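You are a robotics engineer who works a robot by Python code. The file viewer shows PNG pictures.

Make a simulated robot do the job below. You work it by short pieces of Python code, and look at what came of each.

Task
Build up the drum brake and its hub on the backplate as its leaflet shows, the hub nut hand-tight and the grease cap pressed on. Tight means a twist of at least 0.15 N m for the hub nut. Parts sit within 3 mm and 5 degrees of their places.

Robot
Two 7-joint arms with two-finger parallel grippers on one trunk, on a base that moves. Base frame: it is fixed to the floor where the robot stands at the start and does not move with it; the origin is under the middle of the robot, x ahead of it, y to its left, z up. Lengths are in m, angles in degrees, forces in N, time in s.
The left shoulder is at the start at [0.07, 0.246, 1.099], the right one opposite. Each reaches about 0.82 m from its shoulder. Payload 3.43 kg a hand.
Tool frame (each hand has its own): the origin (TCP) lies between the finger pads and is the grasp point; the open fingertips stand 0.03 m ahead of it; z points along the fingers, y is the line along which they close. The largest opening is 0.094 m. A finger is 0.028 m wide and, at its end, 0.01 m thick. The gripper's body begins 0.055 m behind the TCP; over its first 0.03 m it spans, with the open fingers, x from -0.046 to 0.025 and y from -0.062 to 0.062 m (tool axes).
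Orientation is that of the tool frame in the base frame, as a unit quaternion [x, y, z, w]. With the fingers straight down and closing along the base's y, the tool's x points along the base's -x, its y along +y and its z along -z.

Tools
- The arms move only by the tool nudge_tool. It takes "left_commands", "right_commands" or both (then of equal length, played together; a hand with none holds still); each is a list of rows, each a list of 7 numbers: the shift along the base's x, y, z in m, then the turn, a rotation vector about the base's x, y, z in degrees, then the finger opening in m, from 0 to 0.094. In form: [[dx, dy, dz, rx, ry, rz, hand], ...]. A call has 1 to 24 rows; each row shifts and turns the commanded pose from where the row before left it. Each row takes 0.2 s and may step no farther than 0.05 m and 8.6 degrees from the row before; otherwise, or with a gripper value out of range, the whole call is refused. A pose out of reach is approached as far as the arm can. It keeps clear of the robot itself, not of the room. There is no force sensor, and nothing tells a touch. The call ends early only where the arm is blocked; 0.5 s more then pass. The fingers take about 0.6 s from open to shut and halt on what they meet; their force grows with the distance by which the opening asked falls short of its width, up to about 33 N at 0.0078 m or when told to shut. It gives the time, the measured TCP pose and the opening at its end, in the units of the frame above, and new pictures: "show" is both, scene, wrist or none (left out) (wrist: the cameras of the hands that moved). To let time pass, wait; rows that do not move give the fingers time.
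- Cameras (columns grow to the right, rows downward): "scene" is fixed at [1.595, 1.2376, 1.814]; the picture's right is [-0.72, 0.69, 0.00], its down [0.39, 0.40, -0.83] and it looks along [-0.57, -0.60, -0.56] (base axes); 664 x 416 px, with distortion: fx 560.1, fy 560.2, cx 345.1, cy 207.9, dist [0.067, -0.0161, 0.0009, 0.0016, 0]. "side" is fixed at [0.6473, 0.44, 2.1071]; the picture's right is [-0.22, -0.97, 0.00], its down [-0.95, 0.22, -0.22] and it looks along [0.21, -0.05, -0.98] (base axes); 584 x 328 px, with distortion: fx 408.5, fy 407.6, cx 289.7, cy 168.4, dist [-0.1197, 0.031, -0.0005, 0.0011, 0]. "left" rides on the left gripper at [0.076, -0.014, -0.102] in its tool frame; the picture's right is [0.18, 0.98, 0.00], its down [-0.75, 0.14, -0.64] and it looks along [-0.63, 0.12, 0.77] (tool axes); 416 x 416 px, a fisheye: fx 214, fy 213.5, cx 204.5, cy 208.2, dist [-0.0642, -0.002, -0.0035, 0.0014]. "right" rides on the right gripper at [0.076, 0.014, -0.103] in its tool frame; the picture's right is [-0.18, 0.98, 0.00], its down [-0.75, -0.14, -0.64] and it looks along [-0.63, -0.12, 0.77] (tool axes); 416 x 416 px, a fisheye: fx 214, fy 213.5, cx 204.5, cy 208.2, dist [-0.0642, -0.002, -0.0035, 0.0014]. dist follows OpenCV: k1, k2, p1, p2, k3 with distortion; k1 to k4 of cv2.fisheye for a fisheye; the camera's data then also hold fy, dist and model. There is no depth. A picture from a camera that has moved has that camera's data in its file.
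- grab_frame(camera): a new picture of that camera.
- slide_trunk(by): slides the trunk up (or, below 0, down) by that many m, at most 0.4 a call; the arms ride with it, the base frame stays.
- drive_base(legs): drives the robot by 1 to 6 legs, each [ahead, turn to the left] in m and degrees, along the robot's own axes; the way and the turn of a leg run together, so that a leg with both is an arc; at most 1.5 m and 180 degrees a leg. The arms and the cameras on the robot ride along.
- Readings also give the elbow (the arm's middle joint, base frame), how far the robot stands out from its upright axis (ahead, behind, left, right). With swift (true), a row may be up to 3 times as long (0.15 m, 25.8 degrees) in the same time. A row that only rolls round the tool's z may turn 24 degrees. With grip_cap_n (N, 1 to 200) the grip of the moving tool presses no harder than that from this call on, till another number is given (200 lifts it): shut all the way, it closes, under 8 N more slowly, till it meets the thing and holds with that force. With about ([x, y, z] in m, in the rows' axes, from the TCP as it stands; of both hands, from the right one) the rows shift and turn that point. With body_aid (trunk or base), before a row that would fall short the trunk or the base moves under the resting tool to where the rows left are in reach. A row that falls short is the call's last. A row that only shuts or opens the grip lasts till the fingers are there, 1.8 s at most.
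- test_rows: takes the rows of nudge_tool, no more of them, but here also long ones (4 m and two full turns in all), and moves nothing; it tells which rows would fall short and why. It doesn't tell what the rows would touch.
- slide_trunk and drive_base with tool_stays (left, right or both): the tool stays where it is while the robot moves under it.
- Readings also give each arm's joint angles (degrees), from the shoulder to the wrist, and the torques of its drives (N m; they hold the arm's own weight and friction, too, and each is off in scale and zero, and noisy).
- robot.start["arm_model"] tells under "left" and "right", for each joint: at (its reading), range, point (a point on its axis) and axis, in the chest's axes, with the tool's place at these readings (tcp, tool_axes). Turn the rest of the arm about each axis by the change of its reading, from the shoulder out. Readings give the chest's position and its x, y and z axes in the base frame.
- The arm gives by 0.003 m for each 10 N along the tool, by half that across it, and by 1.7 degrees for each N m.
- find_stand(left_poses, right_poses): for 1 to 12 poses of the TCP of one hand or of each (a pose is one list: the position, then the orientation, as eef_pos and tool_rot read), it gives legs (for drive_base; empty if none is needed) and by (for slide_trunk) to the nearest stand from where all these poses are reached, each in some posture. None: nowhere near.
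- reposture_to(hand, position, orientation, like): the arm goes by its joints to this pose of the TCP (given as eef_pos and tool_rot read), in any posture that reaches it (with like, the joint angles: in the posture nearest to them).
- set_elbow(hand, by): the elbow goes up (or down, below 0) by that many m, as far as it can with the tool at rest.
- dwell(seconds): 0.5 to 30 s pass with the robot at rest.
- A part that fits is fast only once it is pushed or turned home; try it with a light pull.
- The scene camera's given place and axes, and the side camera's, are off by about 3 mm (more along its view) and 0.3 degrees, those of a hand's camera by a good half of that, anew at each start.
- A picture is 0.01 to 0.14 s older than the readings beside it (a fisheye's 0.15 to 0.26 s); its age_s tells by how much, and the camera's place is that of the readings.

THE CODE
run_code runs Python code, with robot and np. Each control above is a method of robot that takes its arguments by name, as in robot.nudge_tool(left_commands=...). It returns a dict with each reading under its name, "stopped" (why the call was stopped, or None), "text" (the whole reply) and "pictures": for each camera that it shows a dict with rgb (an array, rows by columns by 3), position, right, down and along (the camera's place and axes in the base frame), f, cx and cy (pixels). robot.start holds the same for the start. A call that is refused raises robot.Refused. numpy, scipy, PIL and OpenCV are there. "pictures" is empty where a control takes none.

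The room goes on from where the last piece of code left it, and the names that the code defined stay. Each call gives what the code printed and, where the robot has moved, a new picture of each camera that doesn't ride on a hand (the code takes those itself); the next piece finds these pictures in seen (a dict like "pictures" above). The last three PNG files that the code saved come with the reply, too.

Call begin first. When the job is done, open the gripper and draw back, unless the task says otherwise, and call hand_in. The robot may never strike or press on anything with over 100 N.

Request:
begin()

```text
The code runs in /workdir/runs/start0.
clock: 0.0
left_eef_pos: [0.49, 0.3281, 1.1795]
left_tool_rot: [0.0, 1.0, 0.0, -0.001]
left_grip_width: 0.0942
left_joint angles: [169.7, 0.4, -12.6, 86.0, 33.0, -100.5, 18.3]
left_joint torques: [10.5, -1.66, -0.46, -7.38, -0.01, -0.07, -0.15]
left_elbow: [0.1485, 0.2559, 1.3798]
right_eef_pos: [0.4214, -0.0519, 1.2446]
right_tool_rot: [0.0, 1.0, 0.0, 0.001]
right_grip_width: 0.0939
right_joint angles: [148.1, 19.2, 71.7, 80.2, 95.3, 129.9, -168.7]
right_joint torques: [10.08, 2.91, 4.82, -5.78, 0.05, 0.21, -0.07]
right_elbow: [0.2296, -0.3129, 1.3343]
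trunk travel left (down, up): [-0.679, 0.161]
robot x, y, heading: [-0.0021, 0.0, 0.1]
stands out: [0.541, 0.272, 0.389, 0.39]
chest position: [0.009, 0.0003, 1.0999]
chest axes: [[1.0, 0.0, -0.0079], [0.0, 1.0, -0.0001], [0.0079, 0.0001, 1.0]]
at 0 s; pictures: scene, side
```

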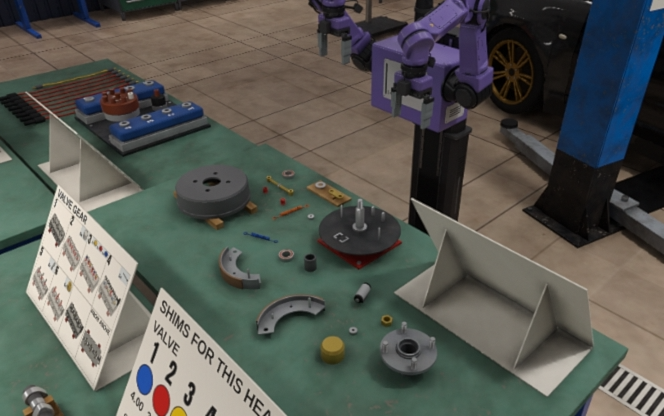

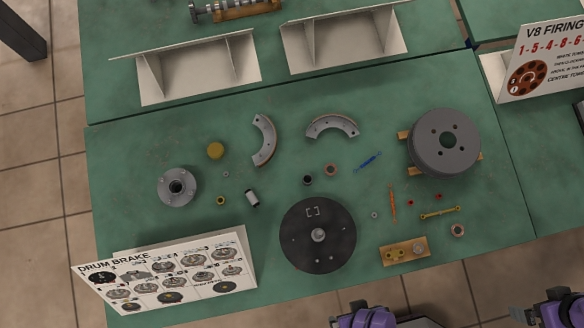

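```python
import json
s=robot.start
print({k:(v if k not in('pictures',) else list(v)) for k,v in s.items()})
from PIL import Image
for c in ['left','right']:
    r=robot.grab_frame(camera=c)
    p=r['pictures'][c]
    print({k:v for k,v in p.items() if k!='rgb'})
    Image.fromarray(p['rgb']).resize((832,832),Image.LANCZOS).save(c+'.png')
p=s['pictures']['side']
print({k:v for k,v in p.items() if k!='rgb'})
Image.fromarray(p['rgb']).resize((584*3,328*3),Image.LANCZOS).save('side.png')
```

```text
{'stopped': None, 'text': 'clock: 0.0\nleft_eef_pos: [0.49, 0.3281, 1.1795]\nleft_tool_rot: [0.0, 1.0, 0.0, -0.001]\nleft_grip_width: 0.0942\nleft_joint angles: [169.7, 0.4, -12.6, 86.0, 33.0, -100.5, 18.3]\nleft_joint torques: [10.5, -1.66, -0.46, -7.38, -0.01, -0.07, -0.15]\nleft_elbow: [0.1485, 0.2559, 1.3798]\nright_eef_pos: [0.4214, -0.0519, 1.2446]\nright_tool_rot: [0.0, 1.0, 0.0, 0.001]\nright_grip_width: 0.0939\nright_joint angles: [148.1, 19.2, 71.7, 80.2, 95.3, 129.9, -168.7]\nright_joint torques: [10.08, 2.91, 4.82, -5.78, 0.05, 0.21, -0.07]\nright_elbow: [0.2296, -0.3129, 1.3343]\ntrunk travel left (down, up): [-0.679, 0.161]\nrobot x, y, heading: [-0.0021, 0.0, 0.1]\nstands out: [0.541, 0.272, 0.389, 0.39]\nchest position: [0.009, 0.0003, 1.0999]\nchest axes: [[1.0, 0.0, -0.0079], [0.0, 1.0, -0.0001], [0.0079, 0.0001, 1.0]]', 'clock': 0.0, 'left_eef_pos': [0.49, 0.3281, 1.1795], 'left_tool_rot': [0.0, 1.0, 0.0, -0.001], 'left_grip_width': 0.0942, 'left_joint angles': [169.7, 0.4, -12.6, 86.0, 33.0, -100.5, 18.3], 'left_joint torques': [10.5, -1.66, -0.46, -7.38, -0.01, -0.07, -0.15], 'left_elbow': [0.1485, 0.2559, 1.3798], 'right_eef_pos': [0.4214, -0.0519, 1.2446], 'right_tool_rot': [0.0, 1.0, 0.0, 0.001], 'right_grip_width': 0.0939, 'right_joint angles': [148.1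, 19.2, 71.7, 80.2, 95.3, 129.9, -168.7], 'right_joint torques': [10.08, 2.91, 4.82, -5.78, 0.05, 0.21, -0.07], 'right_elbow': [0.2296, -0.3129, 1.3343], 'trunk travel left (down, up)': [-0.679, 0.161], 'robot x, y, heading': [-0.0021, 0.0, 0.1], 'stands out': [0.541, 0.272, 0.389, 0.39], 'chest position': [0.009, 0.0003, 1.0999], 'chest axes': [[1.0, 0.0, -0.0079], [0.0, 1.0, -0.0001], [0.0079, 0.0001, 1.0]], 'pictures': ['scene', 'right', 'left', 'side'], 'arm_model': {'left': {'at': [169.68, 0.36, -12.6, 85.99, 33.03, -100.5, 18.35], 'range': [[-66.0, 170.0], [-23.0, 147.0], [-147.0, 147.0], [2.0, 144.0], [-164.0, 164.0], [-164.0, 164.0], [-172.0, 172.0]], 'point': [[0.0613, 0.177, -0.0008], [0.0613, 0.2462, -0.0008], [0.0762, 0.2468, 0.0848], [0.1395, 0.2545, 0.2795], [0.2464, 0.2776, 0.2983], [0.4673, 0.3272, 0.2758], [0.4681, 0.3272, 0.2208]], 'axis': [[0.0, -1.0, -0.0001], [-0.9852, 0.0, 0.1714], [-0.1714, -0.0062, -0.9852], [-0.216, 0.9759, 0.0315], [-0.9709, -0.2181, 0.0992], [-0.2798, -0.8219, 0.4962], [-0.0148, 0.0002, 0.9999]], 'slides': [False, False, False, False, False, False, False], 'tcp': [0.4701, 0.3271, 0.0858], 'tool_axes': [[-0.9999, -0.0002, -0.0148], [-0.0002, 1.0, -0.0002], [0.0148, -0.0002, -0.9999]]}, 'right': {'at': [148.08, 19.24, 71.69, 80.16, 95.34, 129.91, -168.74], 'range': [[-66.0, 170.0], [-23.0, 147.0], [-147.0, 147.0], [2.0, 144.0], [-164.0, 164.0], [-164.0, 164.0], [-172.0, 172.0]], 'point': [[0.0613, -0.1771, -0.0008], [0.0613, -0.2463, -0.0008], [0.1041, -0.275, 0.0691], [0.2168, -0.3152, 0.2354], [0.2836, -0.2408, 0.284], [0.3994, -0.0528, 0.3383], [0.4002, -0.0528, 0.2833]], 'axis': [[0.0, -1.0, -0.0001], [0.8529, 0.0, -0.5221], [0.4929, -0.3296, 0.8052], [-0.7556, 0.2966, 0.584], [0.5092, 0.8268, 0.2389], [-0.1614, 0.8495, -0.5024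], [0.0151, 0.0003, -0.9999]], 'slides': [False, False, False, False, False, False, False], 'tcp': [0.4022, -0.0527, 0.1483], 'tool_axes': [[-0.9999, 0.0001, -0.0151], [0.0001, 1.0, 0.0003], [0.0151, 0.0003, -0.9999]]}}}
{'position': array([0.4118, 0.3127, 1.2814]), 'right': array([-1.839e-01,  9.830e-01, -2.000e-04]), 'down': array([0.7538, 0.1412, 0.6417]), 'along': array([ 0.6309,  0.1179, -0.7669]), 'f': 214.0, 'cx': 204.5, 'cy': 208.2, 'fy': 213.5, 'dist': array([-0.0642, -0.002 , -0.0035,  0.0014]), 'model': 'fisheye', 'age_s': 0.235}
{'position': array([ 0.3459, -0.0376,  1.3459]), 'right': array([1.832e-01, 9.831e-01, 9.000e-04]), 'down': array([ 0.7542, -0.1412,  0.6412]), 'along': array([ 0.6305, -0.1168, -0.7674]), 'f': 214.0, 'cx': 204.5, 'cy': 208.2, 'fy': 213.5, 'dist': array([-0.0642, -0.002 , -0.0035,  0.0014]), 'model': 'fisheye', 'age_s': 0.163}
{'position': array([0.6473, 0.44  , 2.1071]), 'right': array([-0.2245, -0.9745,  0.    ]), 'down': array([-0.9509,  0.219 , -0.2187]), 'along': array([ 0.2131, -0.0491, -0.9758]), 'f': 408.5, 'cx': 289.7, 'cy': 168.4, 'fy': 407.6, 'dist': array([-0.1197,  0.031 , -0.0005,  0.0011,  0.    ]), 'model': 'radial', 'age_s': 0.041}
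at 0 s; pictures: left.png, right.png, side.png
```

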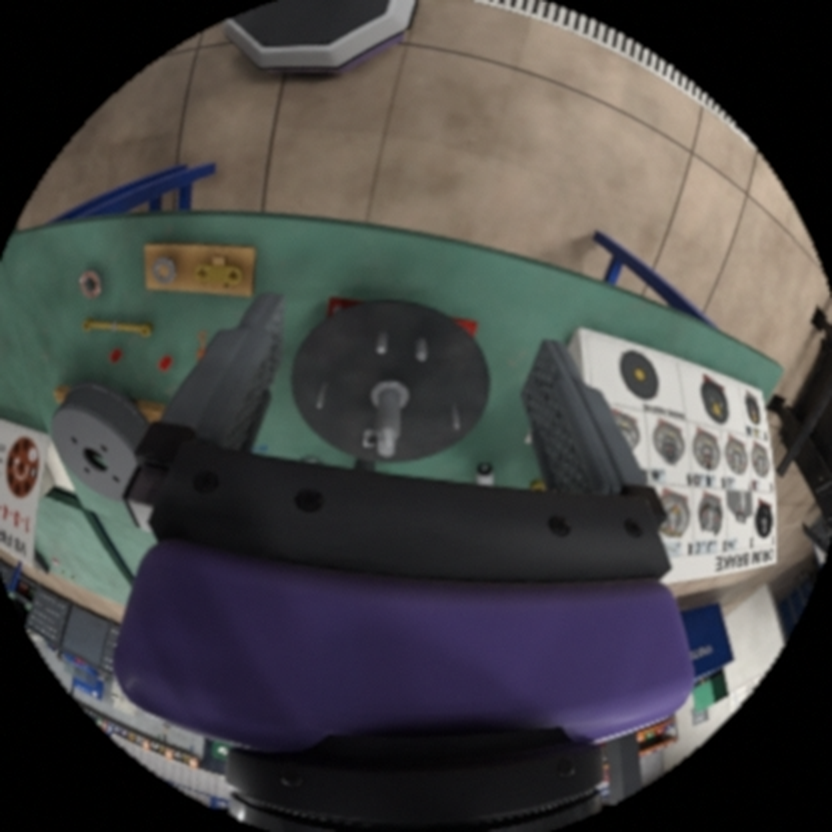

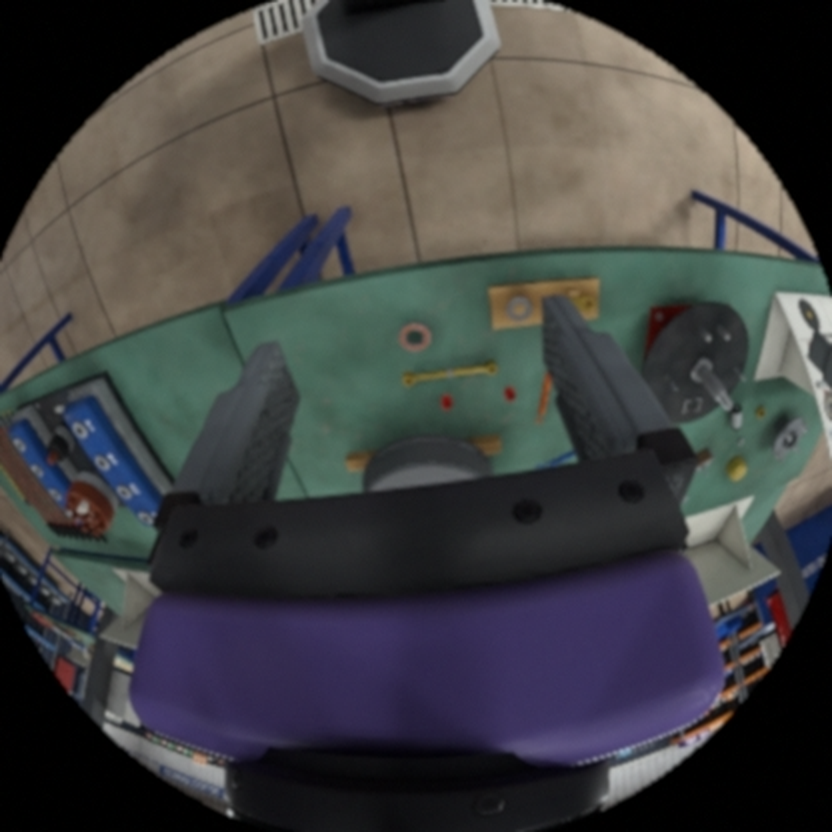

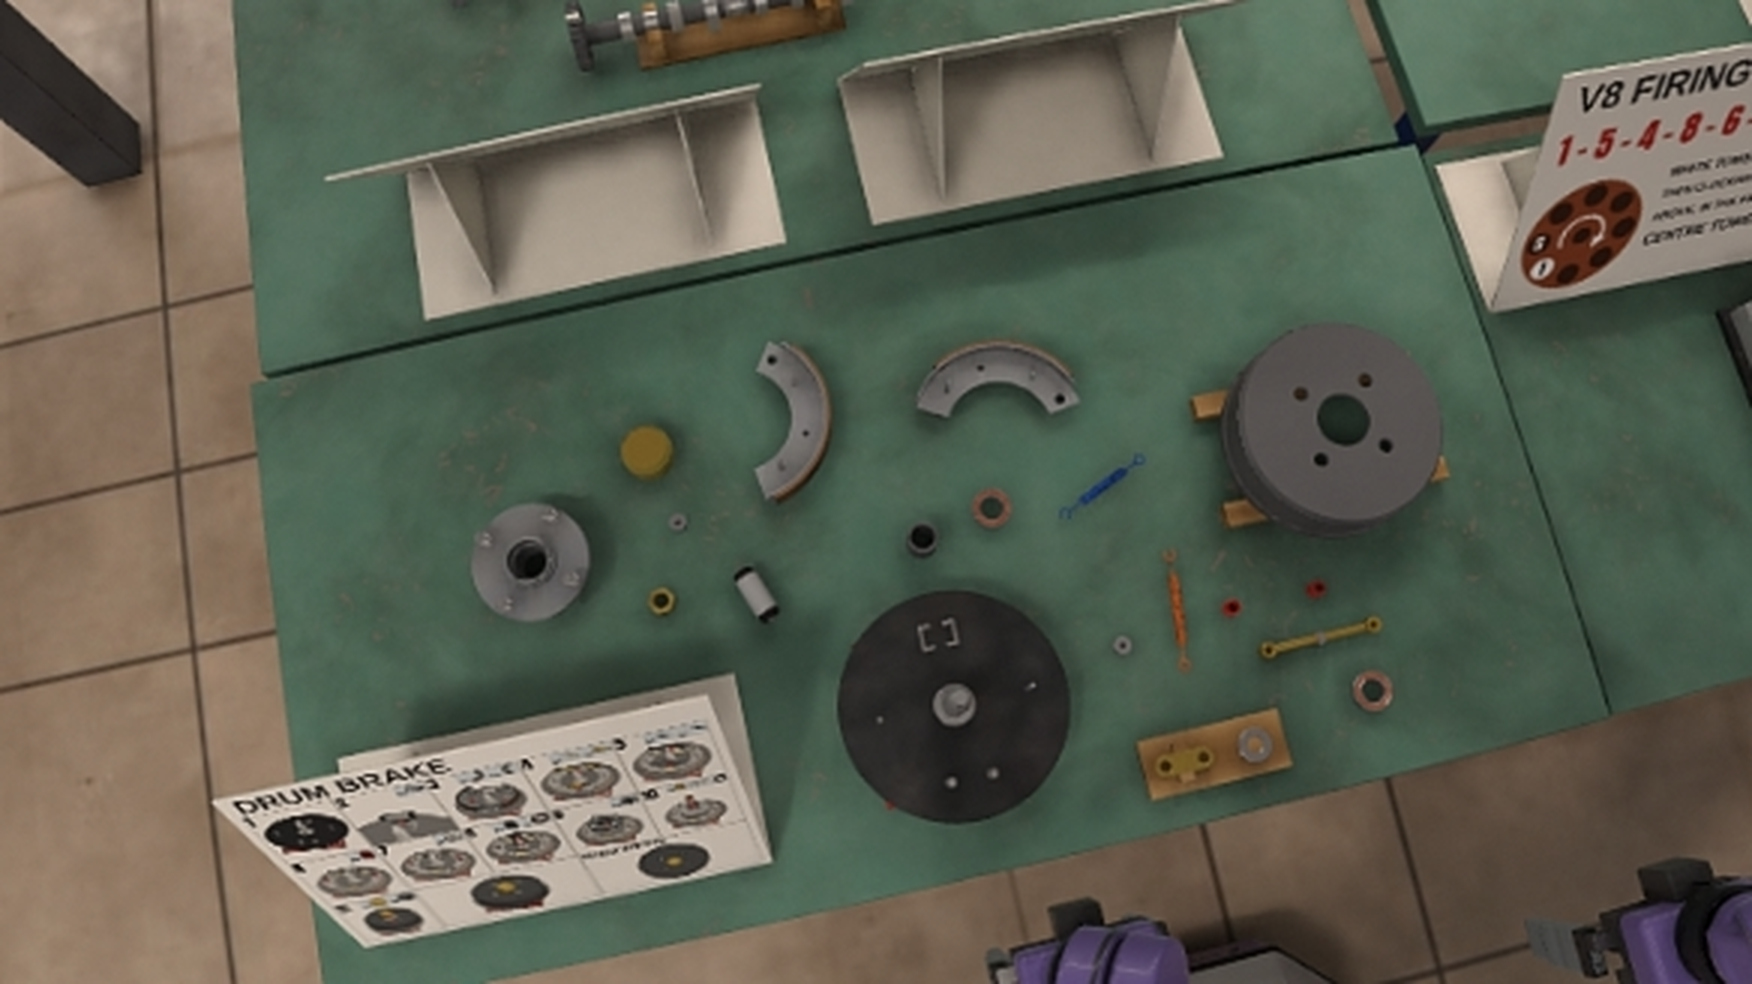

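```python
lib = r'''
import numpy as np, cv2, time
from PIL import Image, ImageDraw
from scipy.spatial.transform import Rotation as Rot
np.set_printoptions(precision=4, suppress=True, linewidth=160)
def camR(p):
    R=np.array([p['right'],p['down'],p['along']],float)
    U,_,Vt=np.linalg.svd(R); return U@Vt
def proj(p,X):
    X=np.asarray(X,float); sh=X.shape[:-1]
    Xc=(X.reshape(-1,3)-np.asarray(p['position']))@camR(p).T
    d=np.asarray(p['dist'])
    if p['model']=='fisheye':
        r=np.hypot(Xc[:,0],Xc[:,1]); th=np.arctan2(r,Xc[:,2])
        t2=th*th
        thd=th*(1+d[0]*t2+d[1]*t2**2+d[2]*t2**3+d[3]*t2**4)
        s=thd/np.maximum(r,1e-12)
        u=Xc[:,0]*s; v=Xc[:,1]*s
    else:
        x=Xc[:,0]/Xc[:,2]; y=Xc[:,1]/Xc[:,2]; r2=x*x+y*y
        k=1+d[0]*r2+d[1]*r2**2+d[4]*r2**3
        u=x*k+2*d[2]*x*y+d[3]*(r2+2*x*x); v=y*k+d[2]*(r2+2*y*y)+2*d[3]*x*y
    return np.stack([u*p['f']+p['cx'],v*p['fy']+p['cy']],-1).reshape(sh+(2,))
def ray(p,uv):
    uv=np.asarray(uv,float); sh=uv.shape[:-1]; uv=uv.reshape(-1,2)
    u=(uv[:,0]-p['cx'])/p['f']; v=(uv[:,1]-p['cy'])/p['fy']; d=np.asarray(p['dist'])
    if p['model']=='fisheye':
        thd=np.hypot(u,v); th=thd.copy()
        for i in range(30):
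            t2=th*th
            th=thd/(1+d[0]*t2+d[1]*t2**2+d[2]*t2**3+d[3]*t2**4)
        s=np.sin(th)/np.maximum(thd,1e-12)
        D=np.stack([u*s,v*s,np.cos(th)],-1)
    else:
        x=u.copy();y=v.copy()
        for i in range(30):
            r2=x*x+y*y;k=1+d[0]*r2+d[1]*r2**2+d[4]*r2**3
            x=(u-(2*d[2]*x*y+d[3]*(r2+2*x*x)))/k; y=(v-(d[2]*(r2+2*y*y)+2*d[3]*x*y))/k
        D=np.stack([x,y,np.ones_like(x)],-1); D/=np.linalg.norm(D,axis=1)[:,None]
    return (D@camR(p)).reshape(sh+(3,))
def onz(p,uv,z):
    D=ray(p,uv); o=np.asarray(p['position'])
    t=(z-o[2])/D[...,2]
    return o+D*t[...,None]
def tri(obs):
    A=np.zeros((3,3));b=np.zeros(3)
    for p,uv in obs:
        d=ray(p,uv);M=np.eye(3)-np.outer(d,d);A+=M;b+=M@np.asarray(p['position'])
    X=np.linalg.solve(A,b)
    return X,[np.round(proj(p,X)-np.asarray(uv),1) for p,uv in obs]
def sample(p,X,interp=cv2.INTER_CUBIC):
    uv=proj(p,X).astype(np.float32)
    return cv2.remap(p['rgb'],uv[...,0],uv[...,1],interp)
def planeview(p,o,ex,ey,w,h,res):
    # o centre; ex right; ey down
    nx=int(round(w/res));ny=int(round(h/res))
    a=(np.arange(nx)-(nx-1)/2)*res;b=(np.arange(ny)-(ny-1)/2)*res
    X=np.asarray(o)+a[None,:,None]*np.asarray(ex)+b[:,None,None]*np.asarray(ey)
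    return sample(p,X)
def save(im,name):
    Image.fromarray(np.ascontiguousarray(im)).save(name if name.endswith('.png') else name+'.png')
def crop(p,u0,v0,u1,v1,k=6,grid=10,gain=1.0,marks=None):
    im=p['rgb'] if isinstance(p,dict) else p
    M=np.array([[k,0,-(u0)*k],[0,k,-(v0)*k]],float)
    out=cv2.warpAffine(im,M,(int((u1-u0)*k),int((v1-v0)*k)),flags=cv2.INTER_CUBIC)
    if gain!=1.0: out=(255*(out/255.)**(1/gain)).astype(np.uint8)
    if grid:
        for u in range(int(np.ceil(u0/grid)*grid),int(u1),grid):
            x=int((u-u0)*k); cv2.line(out,(x,0),(x,8),(255,255,0),1); cv2.putText(out,str(u),(x-12,22),0,0.38,(255,255,0),1)
        for v in range(int(np.ceil(v0/grid)*grid),int(v1),grid):
            y=int((v-v0)*k); cv2.line(out,(0,y),(8,y),(255,255,0),1); cv2.putText(out,str(v),(10,y+4),0,0.38,(255,255,0),1)
    if marks is not None:
        for m in np.asarray(marks).reshape(-1,2):
            cv2.circle(out,(int(round((m[0]-u0)*k)),int(round((m[1]-v0)*k))),1,(255,0,255),-1)
    return out
'''
open('lib.py','w').write(lib); exec(lib)
S0=robot.start['pictures']
sc,sd=S0['scene'],S0['side']
for n,a,b in [('cap',(332,344),(215.3,150)),('washerL',(353,330),(226,174)),('washerR',(311,216),(374,215)),('nut',(386.5,318),(220.5,200)),('bearing',(286,254),(330.5,169.5)),('drum',(212,181),(447.5,139.5)),('spindle',(360,200),(319,234)),('hub',(408,347),(176,186))]:
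    print(n,tri([(sc,a),(sd,b)]))
save(crop(sc,160,150,460,390,5,20),'a')
```

```text
cap (array([1.0249, 0.5948, 0.8731]), [array([-1.5, -0.2]), array([-0.6,  0.8])])
washerL (array([0.9468, 0.5799, 0.8487]), [array([-1.8, -0.2]), array([-0.8,  1.1])])
washerR (array([0.7151, 0.1602, 0.849 ]), [array([-1.9, -0.4]), array([-1.1,  1.6])])
nut (array([0.8679, 0.6121, 0.8558]), [array([-1.9, -0.2]), array([-0.9,  1.1])])
bearing (array([0.8858, 0.2558, 0.8527]), [array([-1.6, -0.4]), array([-0.8,  1.2])])
drum (array([ 0.8804, -0.1054,  0.9264]), [array([-2.1, -0.8]), array([-1.1,  1.8])])
spindle (array([0.6936, 0.3491, 0.9854]), [array([-1. , -0.1]), array([-0.6,  0.8])])
hub (array([0.9318, 0.7305, 0.9013]), [array([-2.1, -0.2]), array([-0.9,  1.1])])
at 0 s; pictures: a.png
```

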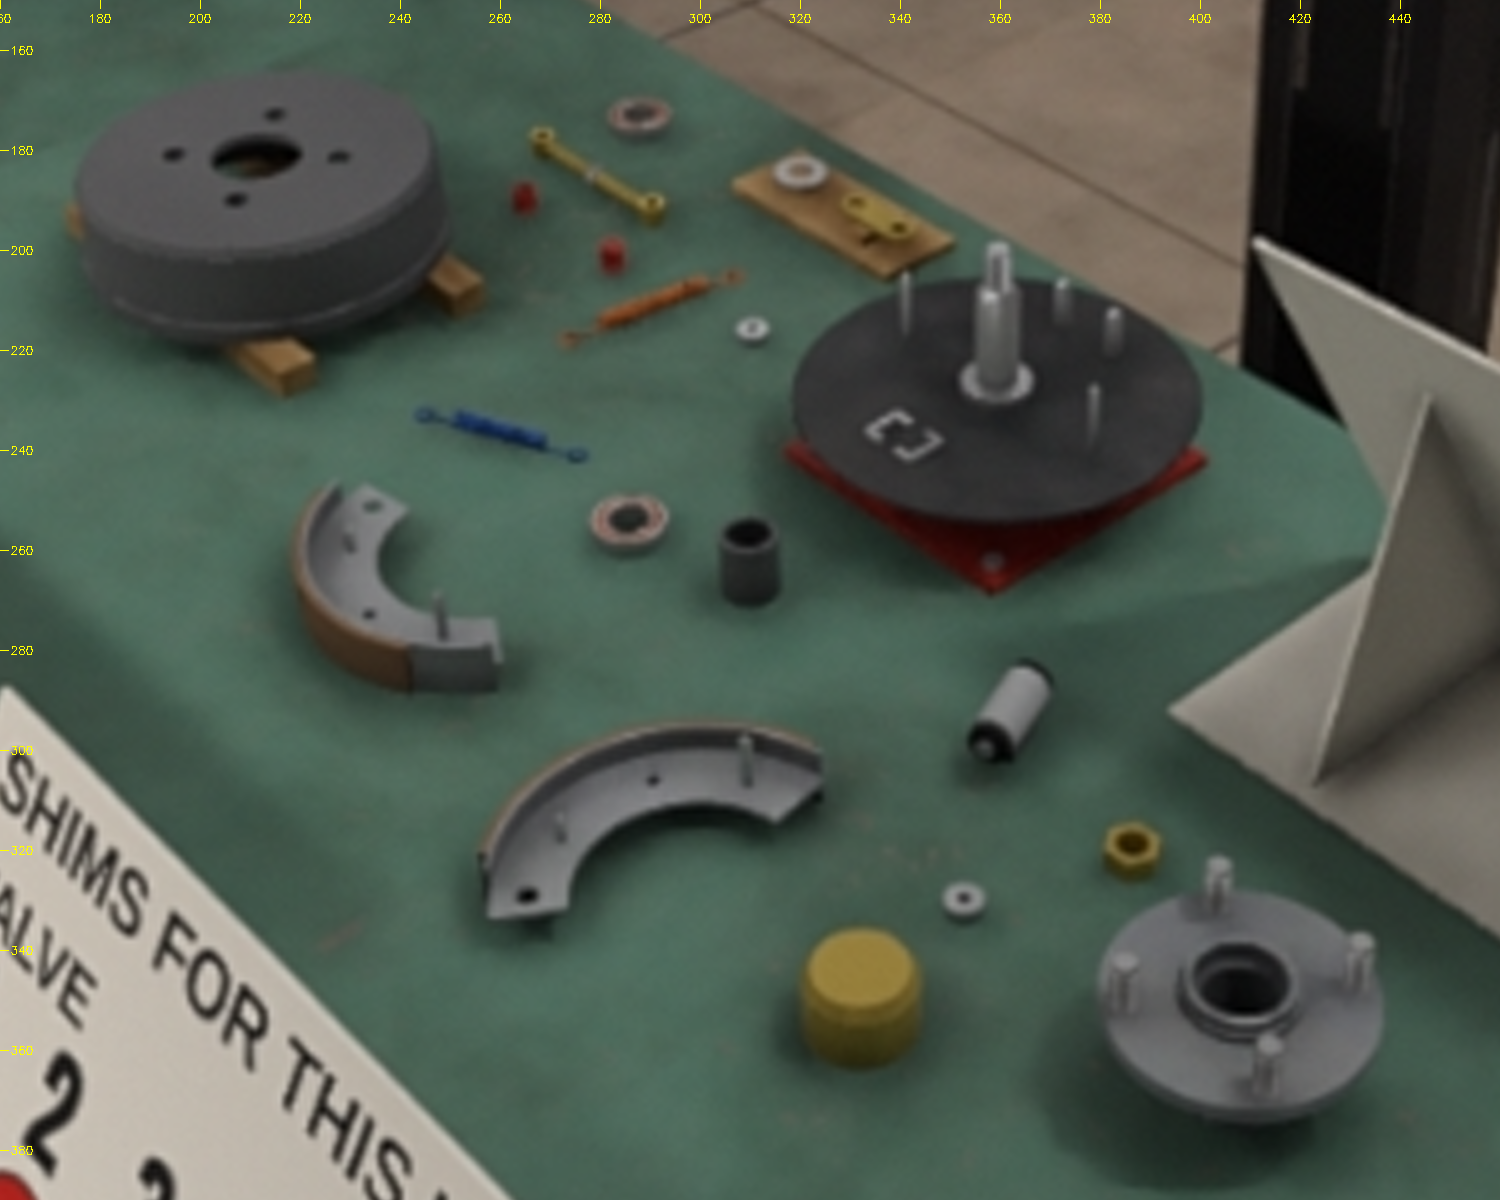

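```python
print(tri([(sc,(411,198.5)),(sd,(236,231.3))]))
print(tri([(sc,(587,293)),(sd,(71,266.7))]))
print(onz(sd,[(257,287.3),(121.7,315.3)],0.848))
print('table edge',onz(sd,[(160,327),(300,296),(535,238),(85,128),(472,49)],0.845))
lib2 = r'''
ST={}
def upd(r):
    for k,v in r.items():
        if k not in ('pictures','text'): ST[k]=v
    return r
def pos(h): return np.array(ST[h+'_eef_pos'],float)
def rot(h): return Rot.from_quat(ST[h+'_tool_rot'])
def grab(c):
    r=robot.grab_frame(camera=c); upd(r); p=dict(r['pictures'][c])
    if c in('left','right'):
        p['tcp']=pos(c); p['q']=rot(c).as_quat(); p['grip']=ST[c+'_grip_width']; p['hand']=c
    return p
def stat(h):
    print(h,pos(h),'rv',np.round((rot(h)*Rot.from_quat([0,1,0,0]).inv()).as_rotvec(degrees=True),1),'grip',ST[h+'_grip_width'],'J',ST[h+'_joint angles'],'stopped',ST.get('stopped'))
DOWN=Rot.from_quat([0,1,0,0])
def ori(yaw=0,pitch=0,roll=0):
    # pitch>0: fingers lean to point forward (+x at yaw 0); roll about base x
    return Rot.from_euler('z',yaw,degrees=True)*Rot.from_euler('x',roll,degrees=True)*Rot.from_euler('y',-pitch,degrees=True)*DOWN
'''
open('lib2.py','w').write(lib2); exec(lib2)
upd(robot.start)
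r=robot.test_rows(left_commands=[[0,0,0,0,0,0,0.094]])
print(r)
```

```text
(array([0.7388, 0.5559, 1.1078]), [array([-1.9, -0.1]), array([-1.1,  1.4])])
(array([0.7422, 0.9808, 1.102 ]), [array([-2.1,  0.2]), array([-1.2,  1. ])])
[[0.5876 0.5544 0.848 ]
 [0.5915 0.9749 0.848 ]]
table edge [[ 0.5343  0.8654  0.845 ]
 [ 0.5338  0.4346  0.845 ]
 [ 0.5256 -0.3331  0.845 ]
 [ 1.212   1.0135  0.845 ]
 [ 1.1986 -0.3431  0.845 ]]
{'stopped': None, 'text': 'every row is in reach', 'every row is in reach': '', 'pictures': {}}
at 0 s; pictures: scene, side
```

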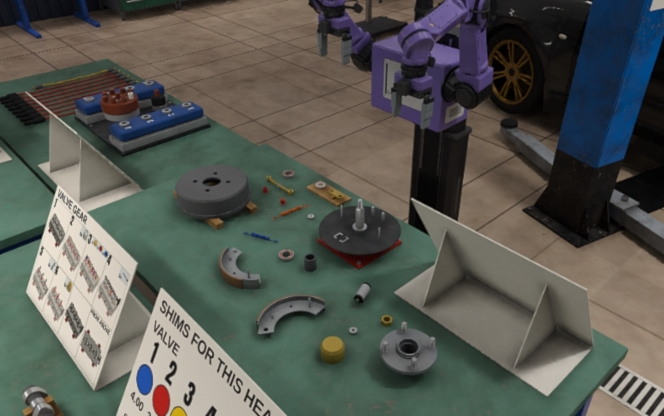

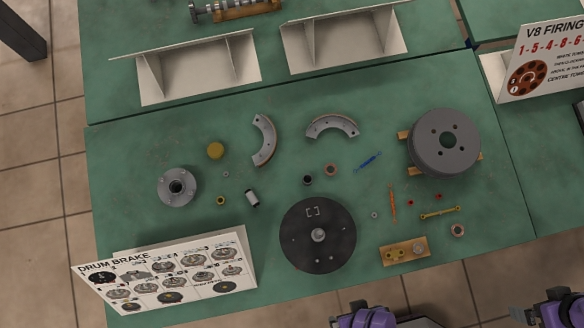

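```python
r=upd(robot.drive_base(legs=[[0,69],[0.375,0],[0,-69]]))
print(r['text'])
```

```text
clock: 8.5
left_eef_pos: [0.6503, 0.6526, 1.1778]
left_tool_rot: [0.029, 1.0, 0.0, 0.0]
left_grip_width: 0.0942
left_joint angles: [167.8, 0.6, -12.4, 84.2, 33.2, -101.0, 18.8]
left_joint torques: [11.49, -1.35, -0.31, -7.08, -0.03, 0.08, -0.16]
left_elbow: [0.3175, 0.6001, 1.3733]
right_eef_pos: [0.5615, 0.276, 1.2416]
right_tool_rot: [0.028, 1.0, 0.001, 0.0]
right_grip_width: 0.0939
right_joint angles: [147.3, 18.6, 71.1, 78.9, 95.1, 130.0, -169.8]
right_joint torques: [10.37, 2.06, 4.12, -5.82, -0.04, 0.16, -0.09]
right_elbow: [0.3585, 0.0275, 1.3315]
trunk travel left (down, up): [-0.679, 0.161]
robot x, y, heading: [0.1439, 0.3534, -3.4]
stands out: [0.54, 0.272, 0.39, 0.387]
chest position: [0.1448, 0.3536, 1.0998]
chest axes: [[0.9983, -0.0578, -0.0001], [0.0578, 0.9983, -0.0004], [0.0001, 0.0004, 1.0]]
at 9 s; pictures: scene, side
```

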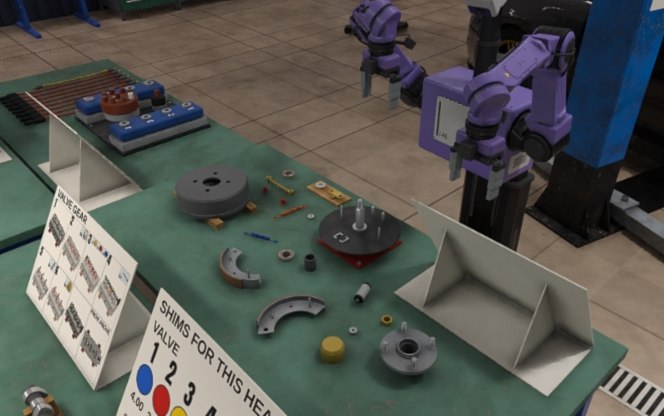

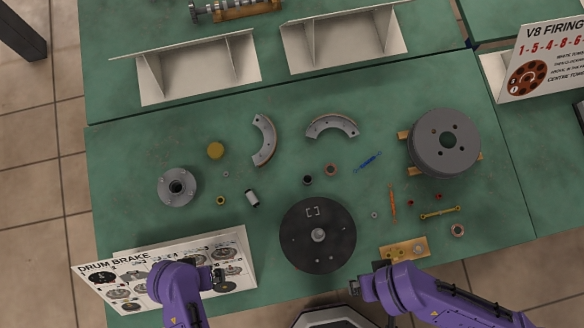

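```python
lib3 = r'''
CMD={}
def sync(h):
    CMD[h]=dict(p=pos(h),R=rot(h),g=CMD.get(h,{}).get('g',0.094))
def mkrows(p0,R0,p1,R1,g,step=0.04,astep=7.5):
    dp=np.asarray(p1,float)-p0; rv=(R1*R0.inv()).as_rotvec(degrees=True)
    n=int(max(1,np.ceil(np.linalg.norm(dp)/step-1e-9),np.ceil(np.linalg.norm(rv)/astep-1e-9)))
    return [list(dp/n)+list(rv/n)+[float(g)] for i in range(n)]
def play(h,rows,**kw):
    r=None
    for i in range(0,len(rows),24):
        rr=rows[i:i+24]
        r=upd(robot.nudge_tool(**{h+'_commands':rr},**kw))
        c=CMD[h]
        for w in rr:
            c['p']=c['p']+np.array(w[:3]); c['R']=Rot.from_rotvec(w[3:6],degrees=True)*c['R']; c['g']=w[6]
        if r['stopped']:
            print('STOPPED',r['stopped']); sync(h); break
    return r
def go(h,p=None,R=None,g=None,step=0.04,astep=7.5,d=None,**kw):
    c=CMD[h]
    if d is not None: p=c['p']+np.asarray(d,float)
    p=c['p'] if p is None else np.asarray(p,float); R=c['R'] if R is None else R; g=c['g'] if g is None else g
    return play(h,mkrows(c['p'],c['R'],p,R,g,step,astep),**kw)
def err(h):
    c=CMD[h]
    return np.round((pos(h)-c['p'])*1000,2),np.round((rot(h)*c['R'].inv()).as_rotvec(degrees=True),2)
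def test(h,p,R):
    c=CMD[h]
    return robot.test_rows(**{h+'_commands':[list(np.asarray(p)-c['p'])+list((R*c['R'].inv()).as_rotvec(degrees=True))+[c['g']]]})['text']
'''
open('lib3.py','w').write(lib3); exec(lib3)
sync('left');sync('right')
print(test('left',[0.60,0.70,1.10],ori(0,55)))
go('left',[0.60,0.68,1.17],ori(0,20)); stat('left'); print(err('left'))
go('left',[0.615,0.70,1.09],ori(0,55)); stat('left'); print(err('left'))
p=grab('left'); LF=[p]
LO=np.array([0.664,0.767,0.977]); LX=np.array([0,-1,0.]); LY=np.array([-0.506,0,-0.862])
save(planeview(p,LO,LX,LY,0.46,0.33,0.0003),'a')
```

```text
every row is in reach
left [0.6    0.6765 1.1714] rv [  0.2 -19.9  -0.1] grip 0.0942 J [148.5, 74.0, 69.2, 110.9, -29.5, -128.5, 85.4] stopped None
(array([ 0. , -3.5,  1.4]), array([ 0.25,  0.08, -0.07]))
left [0.6169 0.7001 1.0904] rv [ -0.1 -55.    0. ] grip 0.0942 J [141.7, 105.9, 64.8, 139.9, -88.8, -87.0, 65.5] stopped None
(array([1.9, 0.1, 0.4]), array([-0.1 , -0.03, -0.05]))
at 13 s; pictures: scene, side, a.png
```

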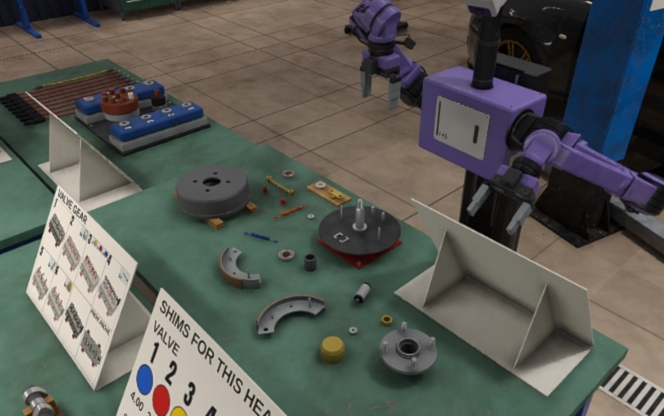

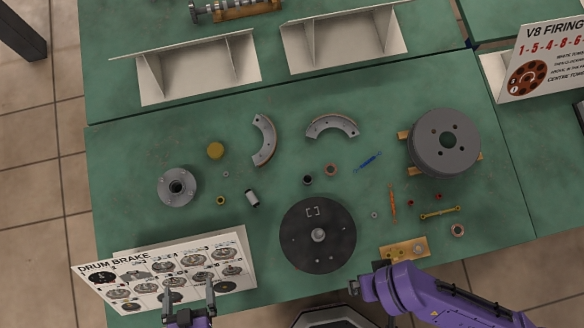

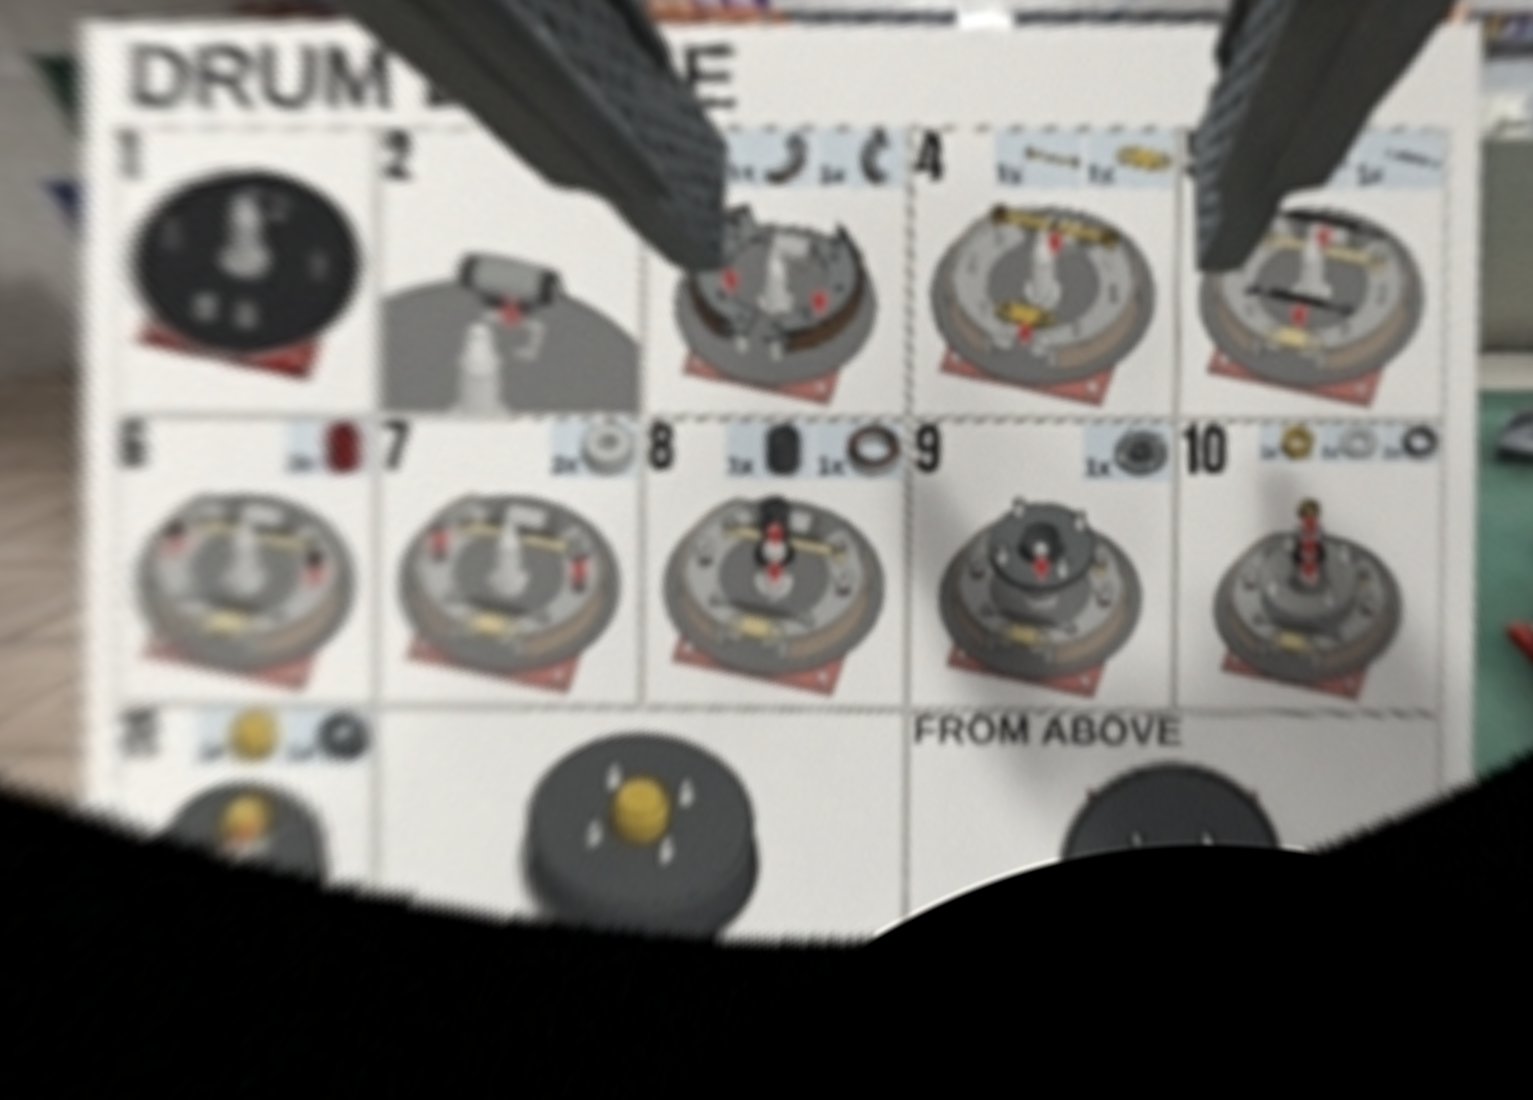

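```python
go('left',[0.635,0.82,1.125],ori(0,55)); stat('left'); print(err('left'))
LF.append(grab('left'))
LN=np.cross(LY,LX); print(LN)
def shiftest(a,b):
    a=cv2.cvtColor(a,cv2.COLOR_RGB2GRAY).astype(np.float32);b=cv2.cvtColor(b,cv2.COLOR_RGB2GRAY).astype(np.float32)
    a=a-cv2.GaussianBlur(a,(0,0),15);b=b-cv2.GaussianBlur(b,(0,0),15)
    return np.corrcoef(a.ravel(),b.ravel())[0,1]
for cx,cy in [(0,0),(-0.08,0),(0.06,0.0),(0,0.02)]:
    best=max((shiftest(*[planeview(q,LO+cx*LX+cy*LY+LN*d,LX,LY,0.08,0.06,0.0005) for q in LF]),d) for d in np.arange(-0.02,0.02,0.0005))
    print(cx,cy,best)
save(planeview(LF[-1],LO,LX,LY,0.46,0.33,0.0004),'a')
```

```text
left [0.632  0.8206 1.1279] rv [  0.  -54.9   0.1] grip 0.0942 J [145.0, 109.1, 70.1, 120.5, -77.5, -87.7, 41.3] stopped None
(array([-3. ,  0.6,  2.9]), array([-0.05,  0.08,  0.1 ]))
[-0.862  0.     0.506]
0 0 (np.float64(0.8783017328478453), np.float64(-0.0034999999999999858))
-0.08 0 (np.float64(0.8758888042930458), np.float64(-0.004999999999999987))
0.06 0.0 (np.float64(0.8524756570952224), np.float64(-0.0019999999999999844))
0 0.02 (np.float64(0.9008158589210443), np.float64(-0.0034999999999999858))
at 15 s; pictures: scene, side, a.png
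```

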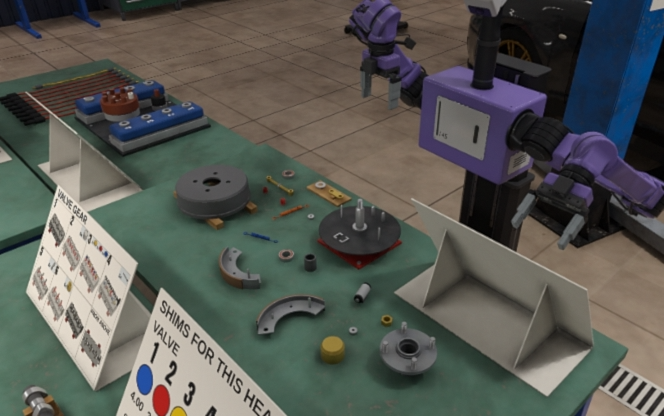

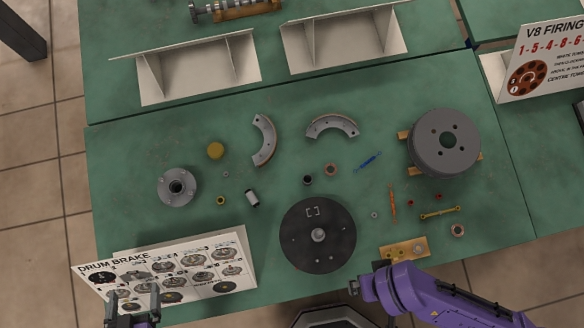

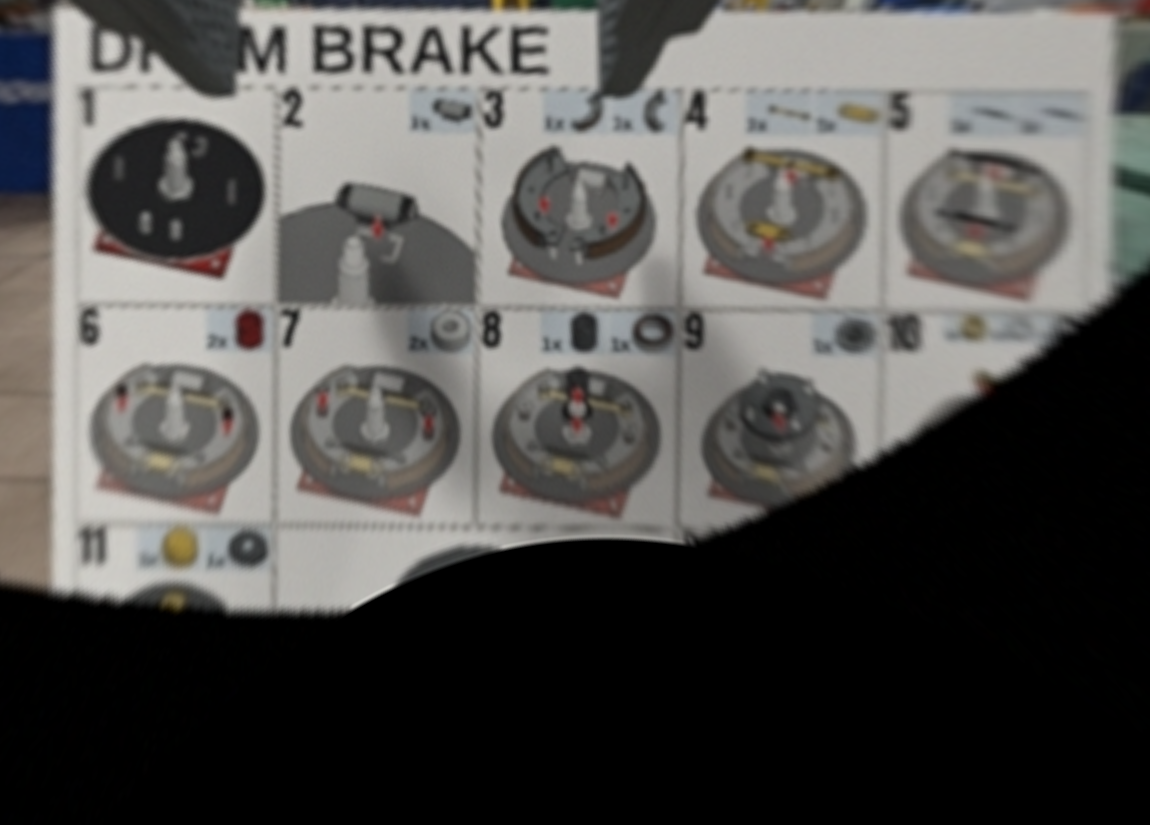

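```python
LO2=LO+LN*-0.0035
def leafpose(cx,cy,pitch=82,margin=0.02):
    R=ori(0,pitch)
    tip=LO2+cx*LX+cy*LY+LN*margin
    return tip-R.apply([0.014,0,0.03]),R
for cx in (-0.16,0,0.16):
  for cy in (-0.165,-0.08,0.0):
    print(cx,cy,leafpose(cx,cy)[0],test('left',*leafpose(cx,cy)))
```

```text
-0.16 -0.165 [0.7055 0.927  1.1456] every row is in reach
-0.16 -0.08 [0.6625 0.927  1.0723] every row is in reach
-0.16 0.0 [0.622  0.927  1.0034] every row is in reach
0 -0.165 [0.7055 0.767  1.1456] every row is in reach
0 -0.08 [0.6625 0.767  1.0723] every row is in reach
0 0.0 [0.622  0.767  1.0034] every row is in reach
0.16 -0.165 [0.7055 0.607  1.1456] every row is in reach
0.16 -0.08 [0.6625 0.607  1.0723] left hand would fall short: row 1 (row 1: joint 4 at its end (1 is at the shoulder); short by 0.052 m and 6.0 degrees; the last pose is in reach with the trunk moved by -0.1 m; with body_aid the robot looks for a place from which the rows are in reach)
0.16 0.0 [0.622  0.607  1.0034] left hand would fall short: row 1 (row 1: joint 4 at its end (1 is at the shoulder); short by 0.12 m and 13.0 degrees; the last pose is in reach with the trunk moved by 0.1 m; with body_aid the robot looks for a place from which the rows are in reach)
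at 15 s; pictures: scene, side
```

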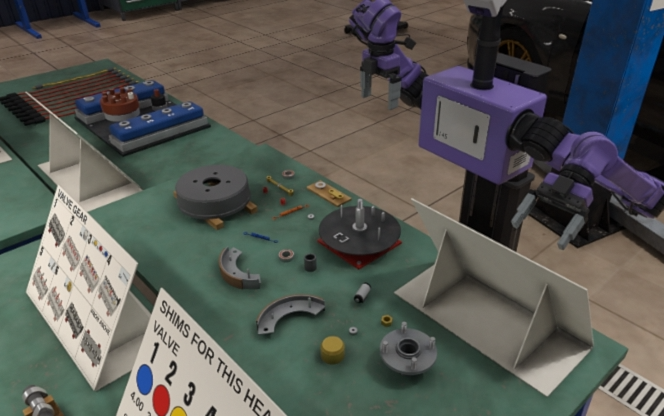

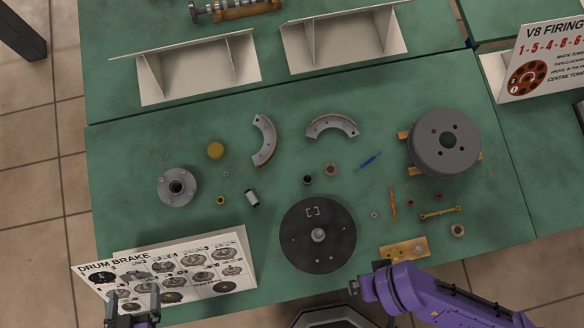

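```python
P={}
p,R=leafpose(0,-0.165,margin=0.05); go('left',p,R)
ims=[]
for i,cx in [(3,0),(4,0.083),(5,0.155)]:
    p,R=leafpose(cx,-0.16); go('left',p,R); robot.dwell(seconds=0.5)
    P[i]=grab('left'); print(err('left'))
    ims.append(planeview(P[i],LO2+cx*LX-0.087*LY,LX,LY,0.095,0.095,0.00016))
save(np.hstack(ims),'a')
```

```text
(array([ 0.22, -2.5 ,  0.69]), array([-0.  ,  0.03,  0.  ]))
(array([ 1.12, -1.4 ,  2.29]), array([ 0.01, -0.05,  0.16]))
(array([ 0.62,  0.6 , -0.71]), array([-0.06, -0.13,  0.25]))
at 22 s; pictures: scene, side, a.png
```

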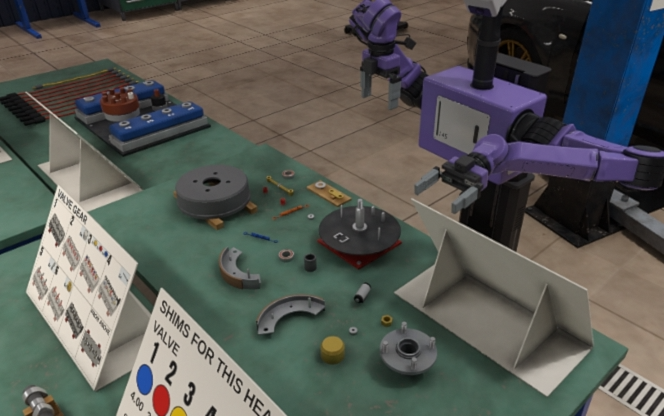

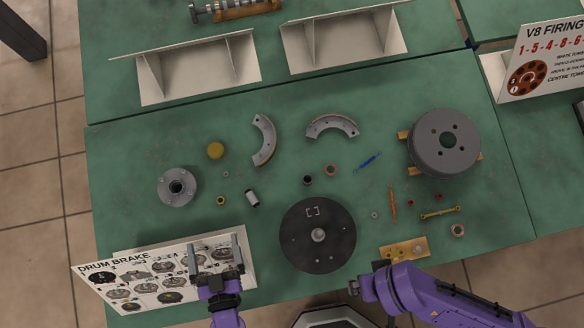

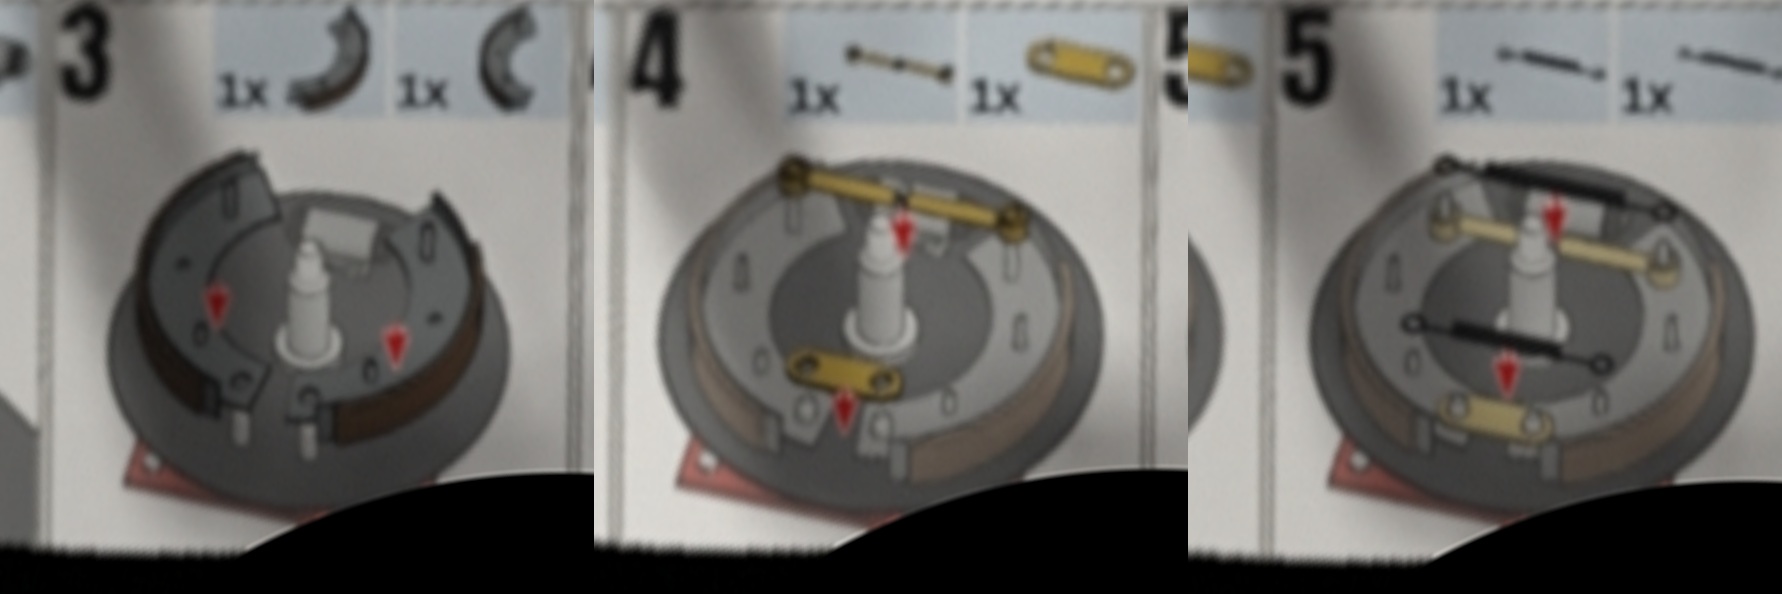

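```python
ims=[]
for i,cx,cy in [(2,-0.078,-0.15),(1,-0.16,-0.15),(6,-0.16,-0.065),(7,-0.078,-0.065),(8,0,-0.065),(9,0.07,-0.065)]:
    p,R=leafpose(cx,cy,pitch=78)
    t=test('left',p,R)
    if 'every' not in t: print(i,t); continue
    go('left',p,R); robot.dwell(seconds=0.5)
    P[i]=grab('left'); print(err('left'))
def panel(i,q=None,res=0.00016):
    cx=[-0.16,-0.078,0.002,0.083,0.163][(i-1)%5]; cy=[-0.087,0,0.086][(i-1)//5]
    return planeview(q or P[i],LO2+cx*LX+cy*LY,LX,LY,0.088,0.09,res)
save(np.vstack([np.hstack([panel(i) for i in (1,2,6)]),np.hstack([panel(i) if i in P else panel(i,P[8]) for i in (7,8,9)])]),'a')
```

```text
(array([ 0.76, -2.8 ,  2.12]), array([0.18, 0.02, 0.14]))
(array([ 0.76, -1.9 ,  0.32]), array([0.18, 0.02, 0.14]))
(array([-0.23, -5.  , -0.11]), array([ 0.2 , -0.14,  0.31]))
(array([-0.03, -1.7 ,  0.39]), array([ 0.09, -0.07,  0.07]))
(array([ 3.37, -2.5 , -0.11]), array([0.11, 0.02, 0.23]))
(array([ 2.07, -3.3 ,  3.29]), array([ 0.11, -0.07,  0.23]))
at 32 s; pictures: scene, side, a.png
```

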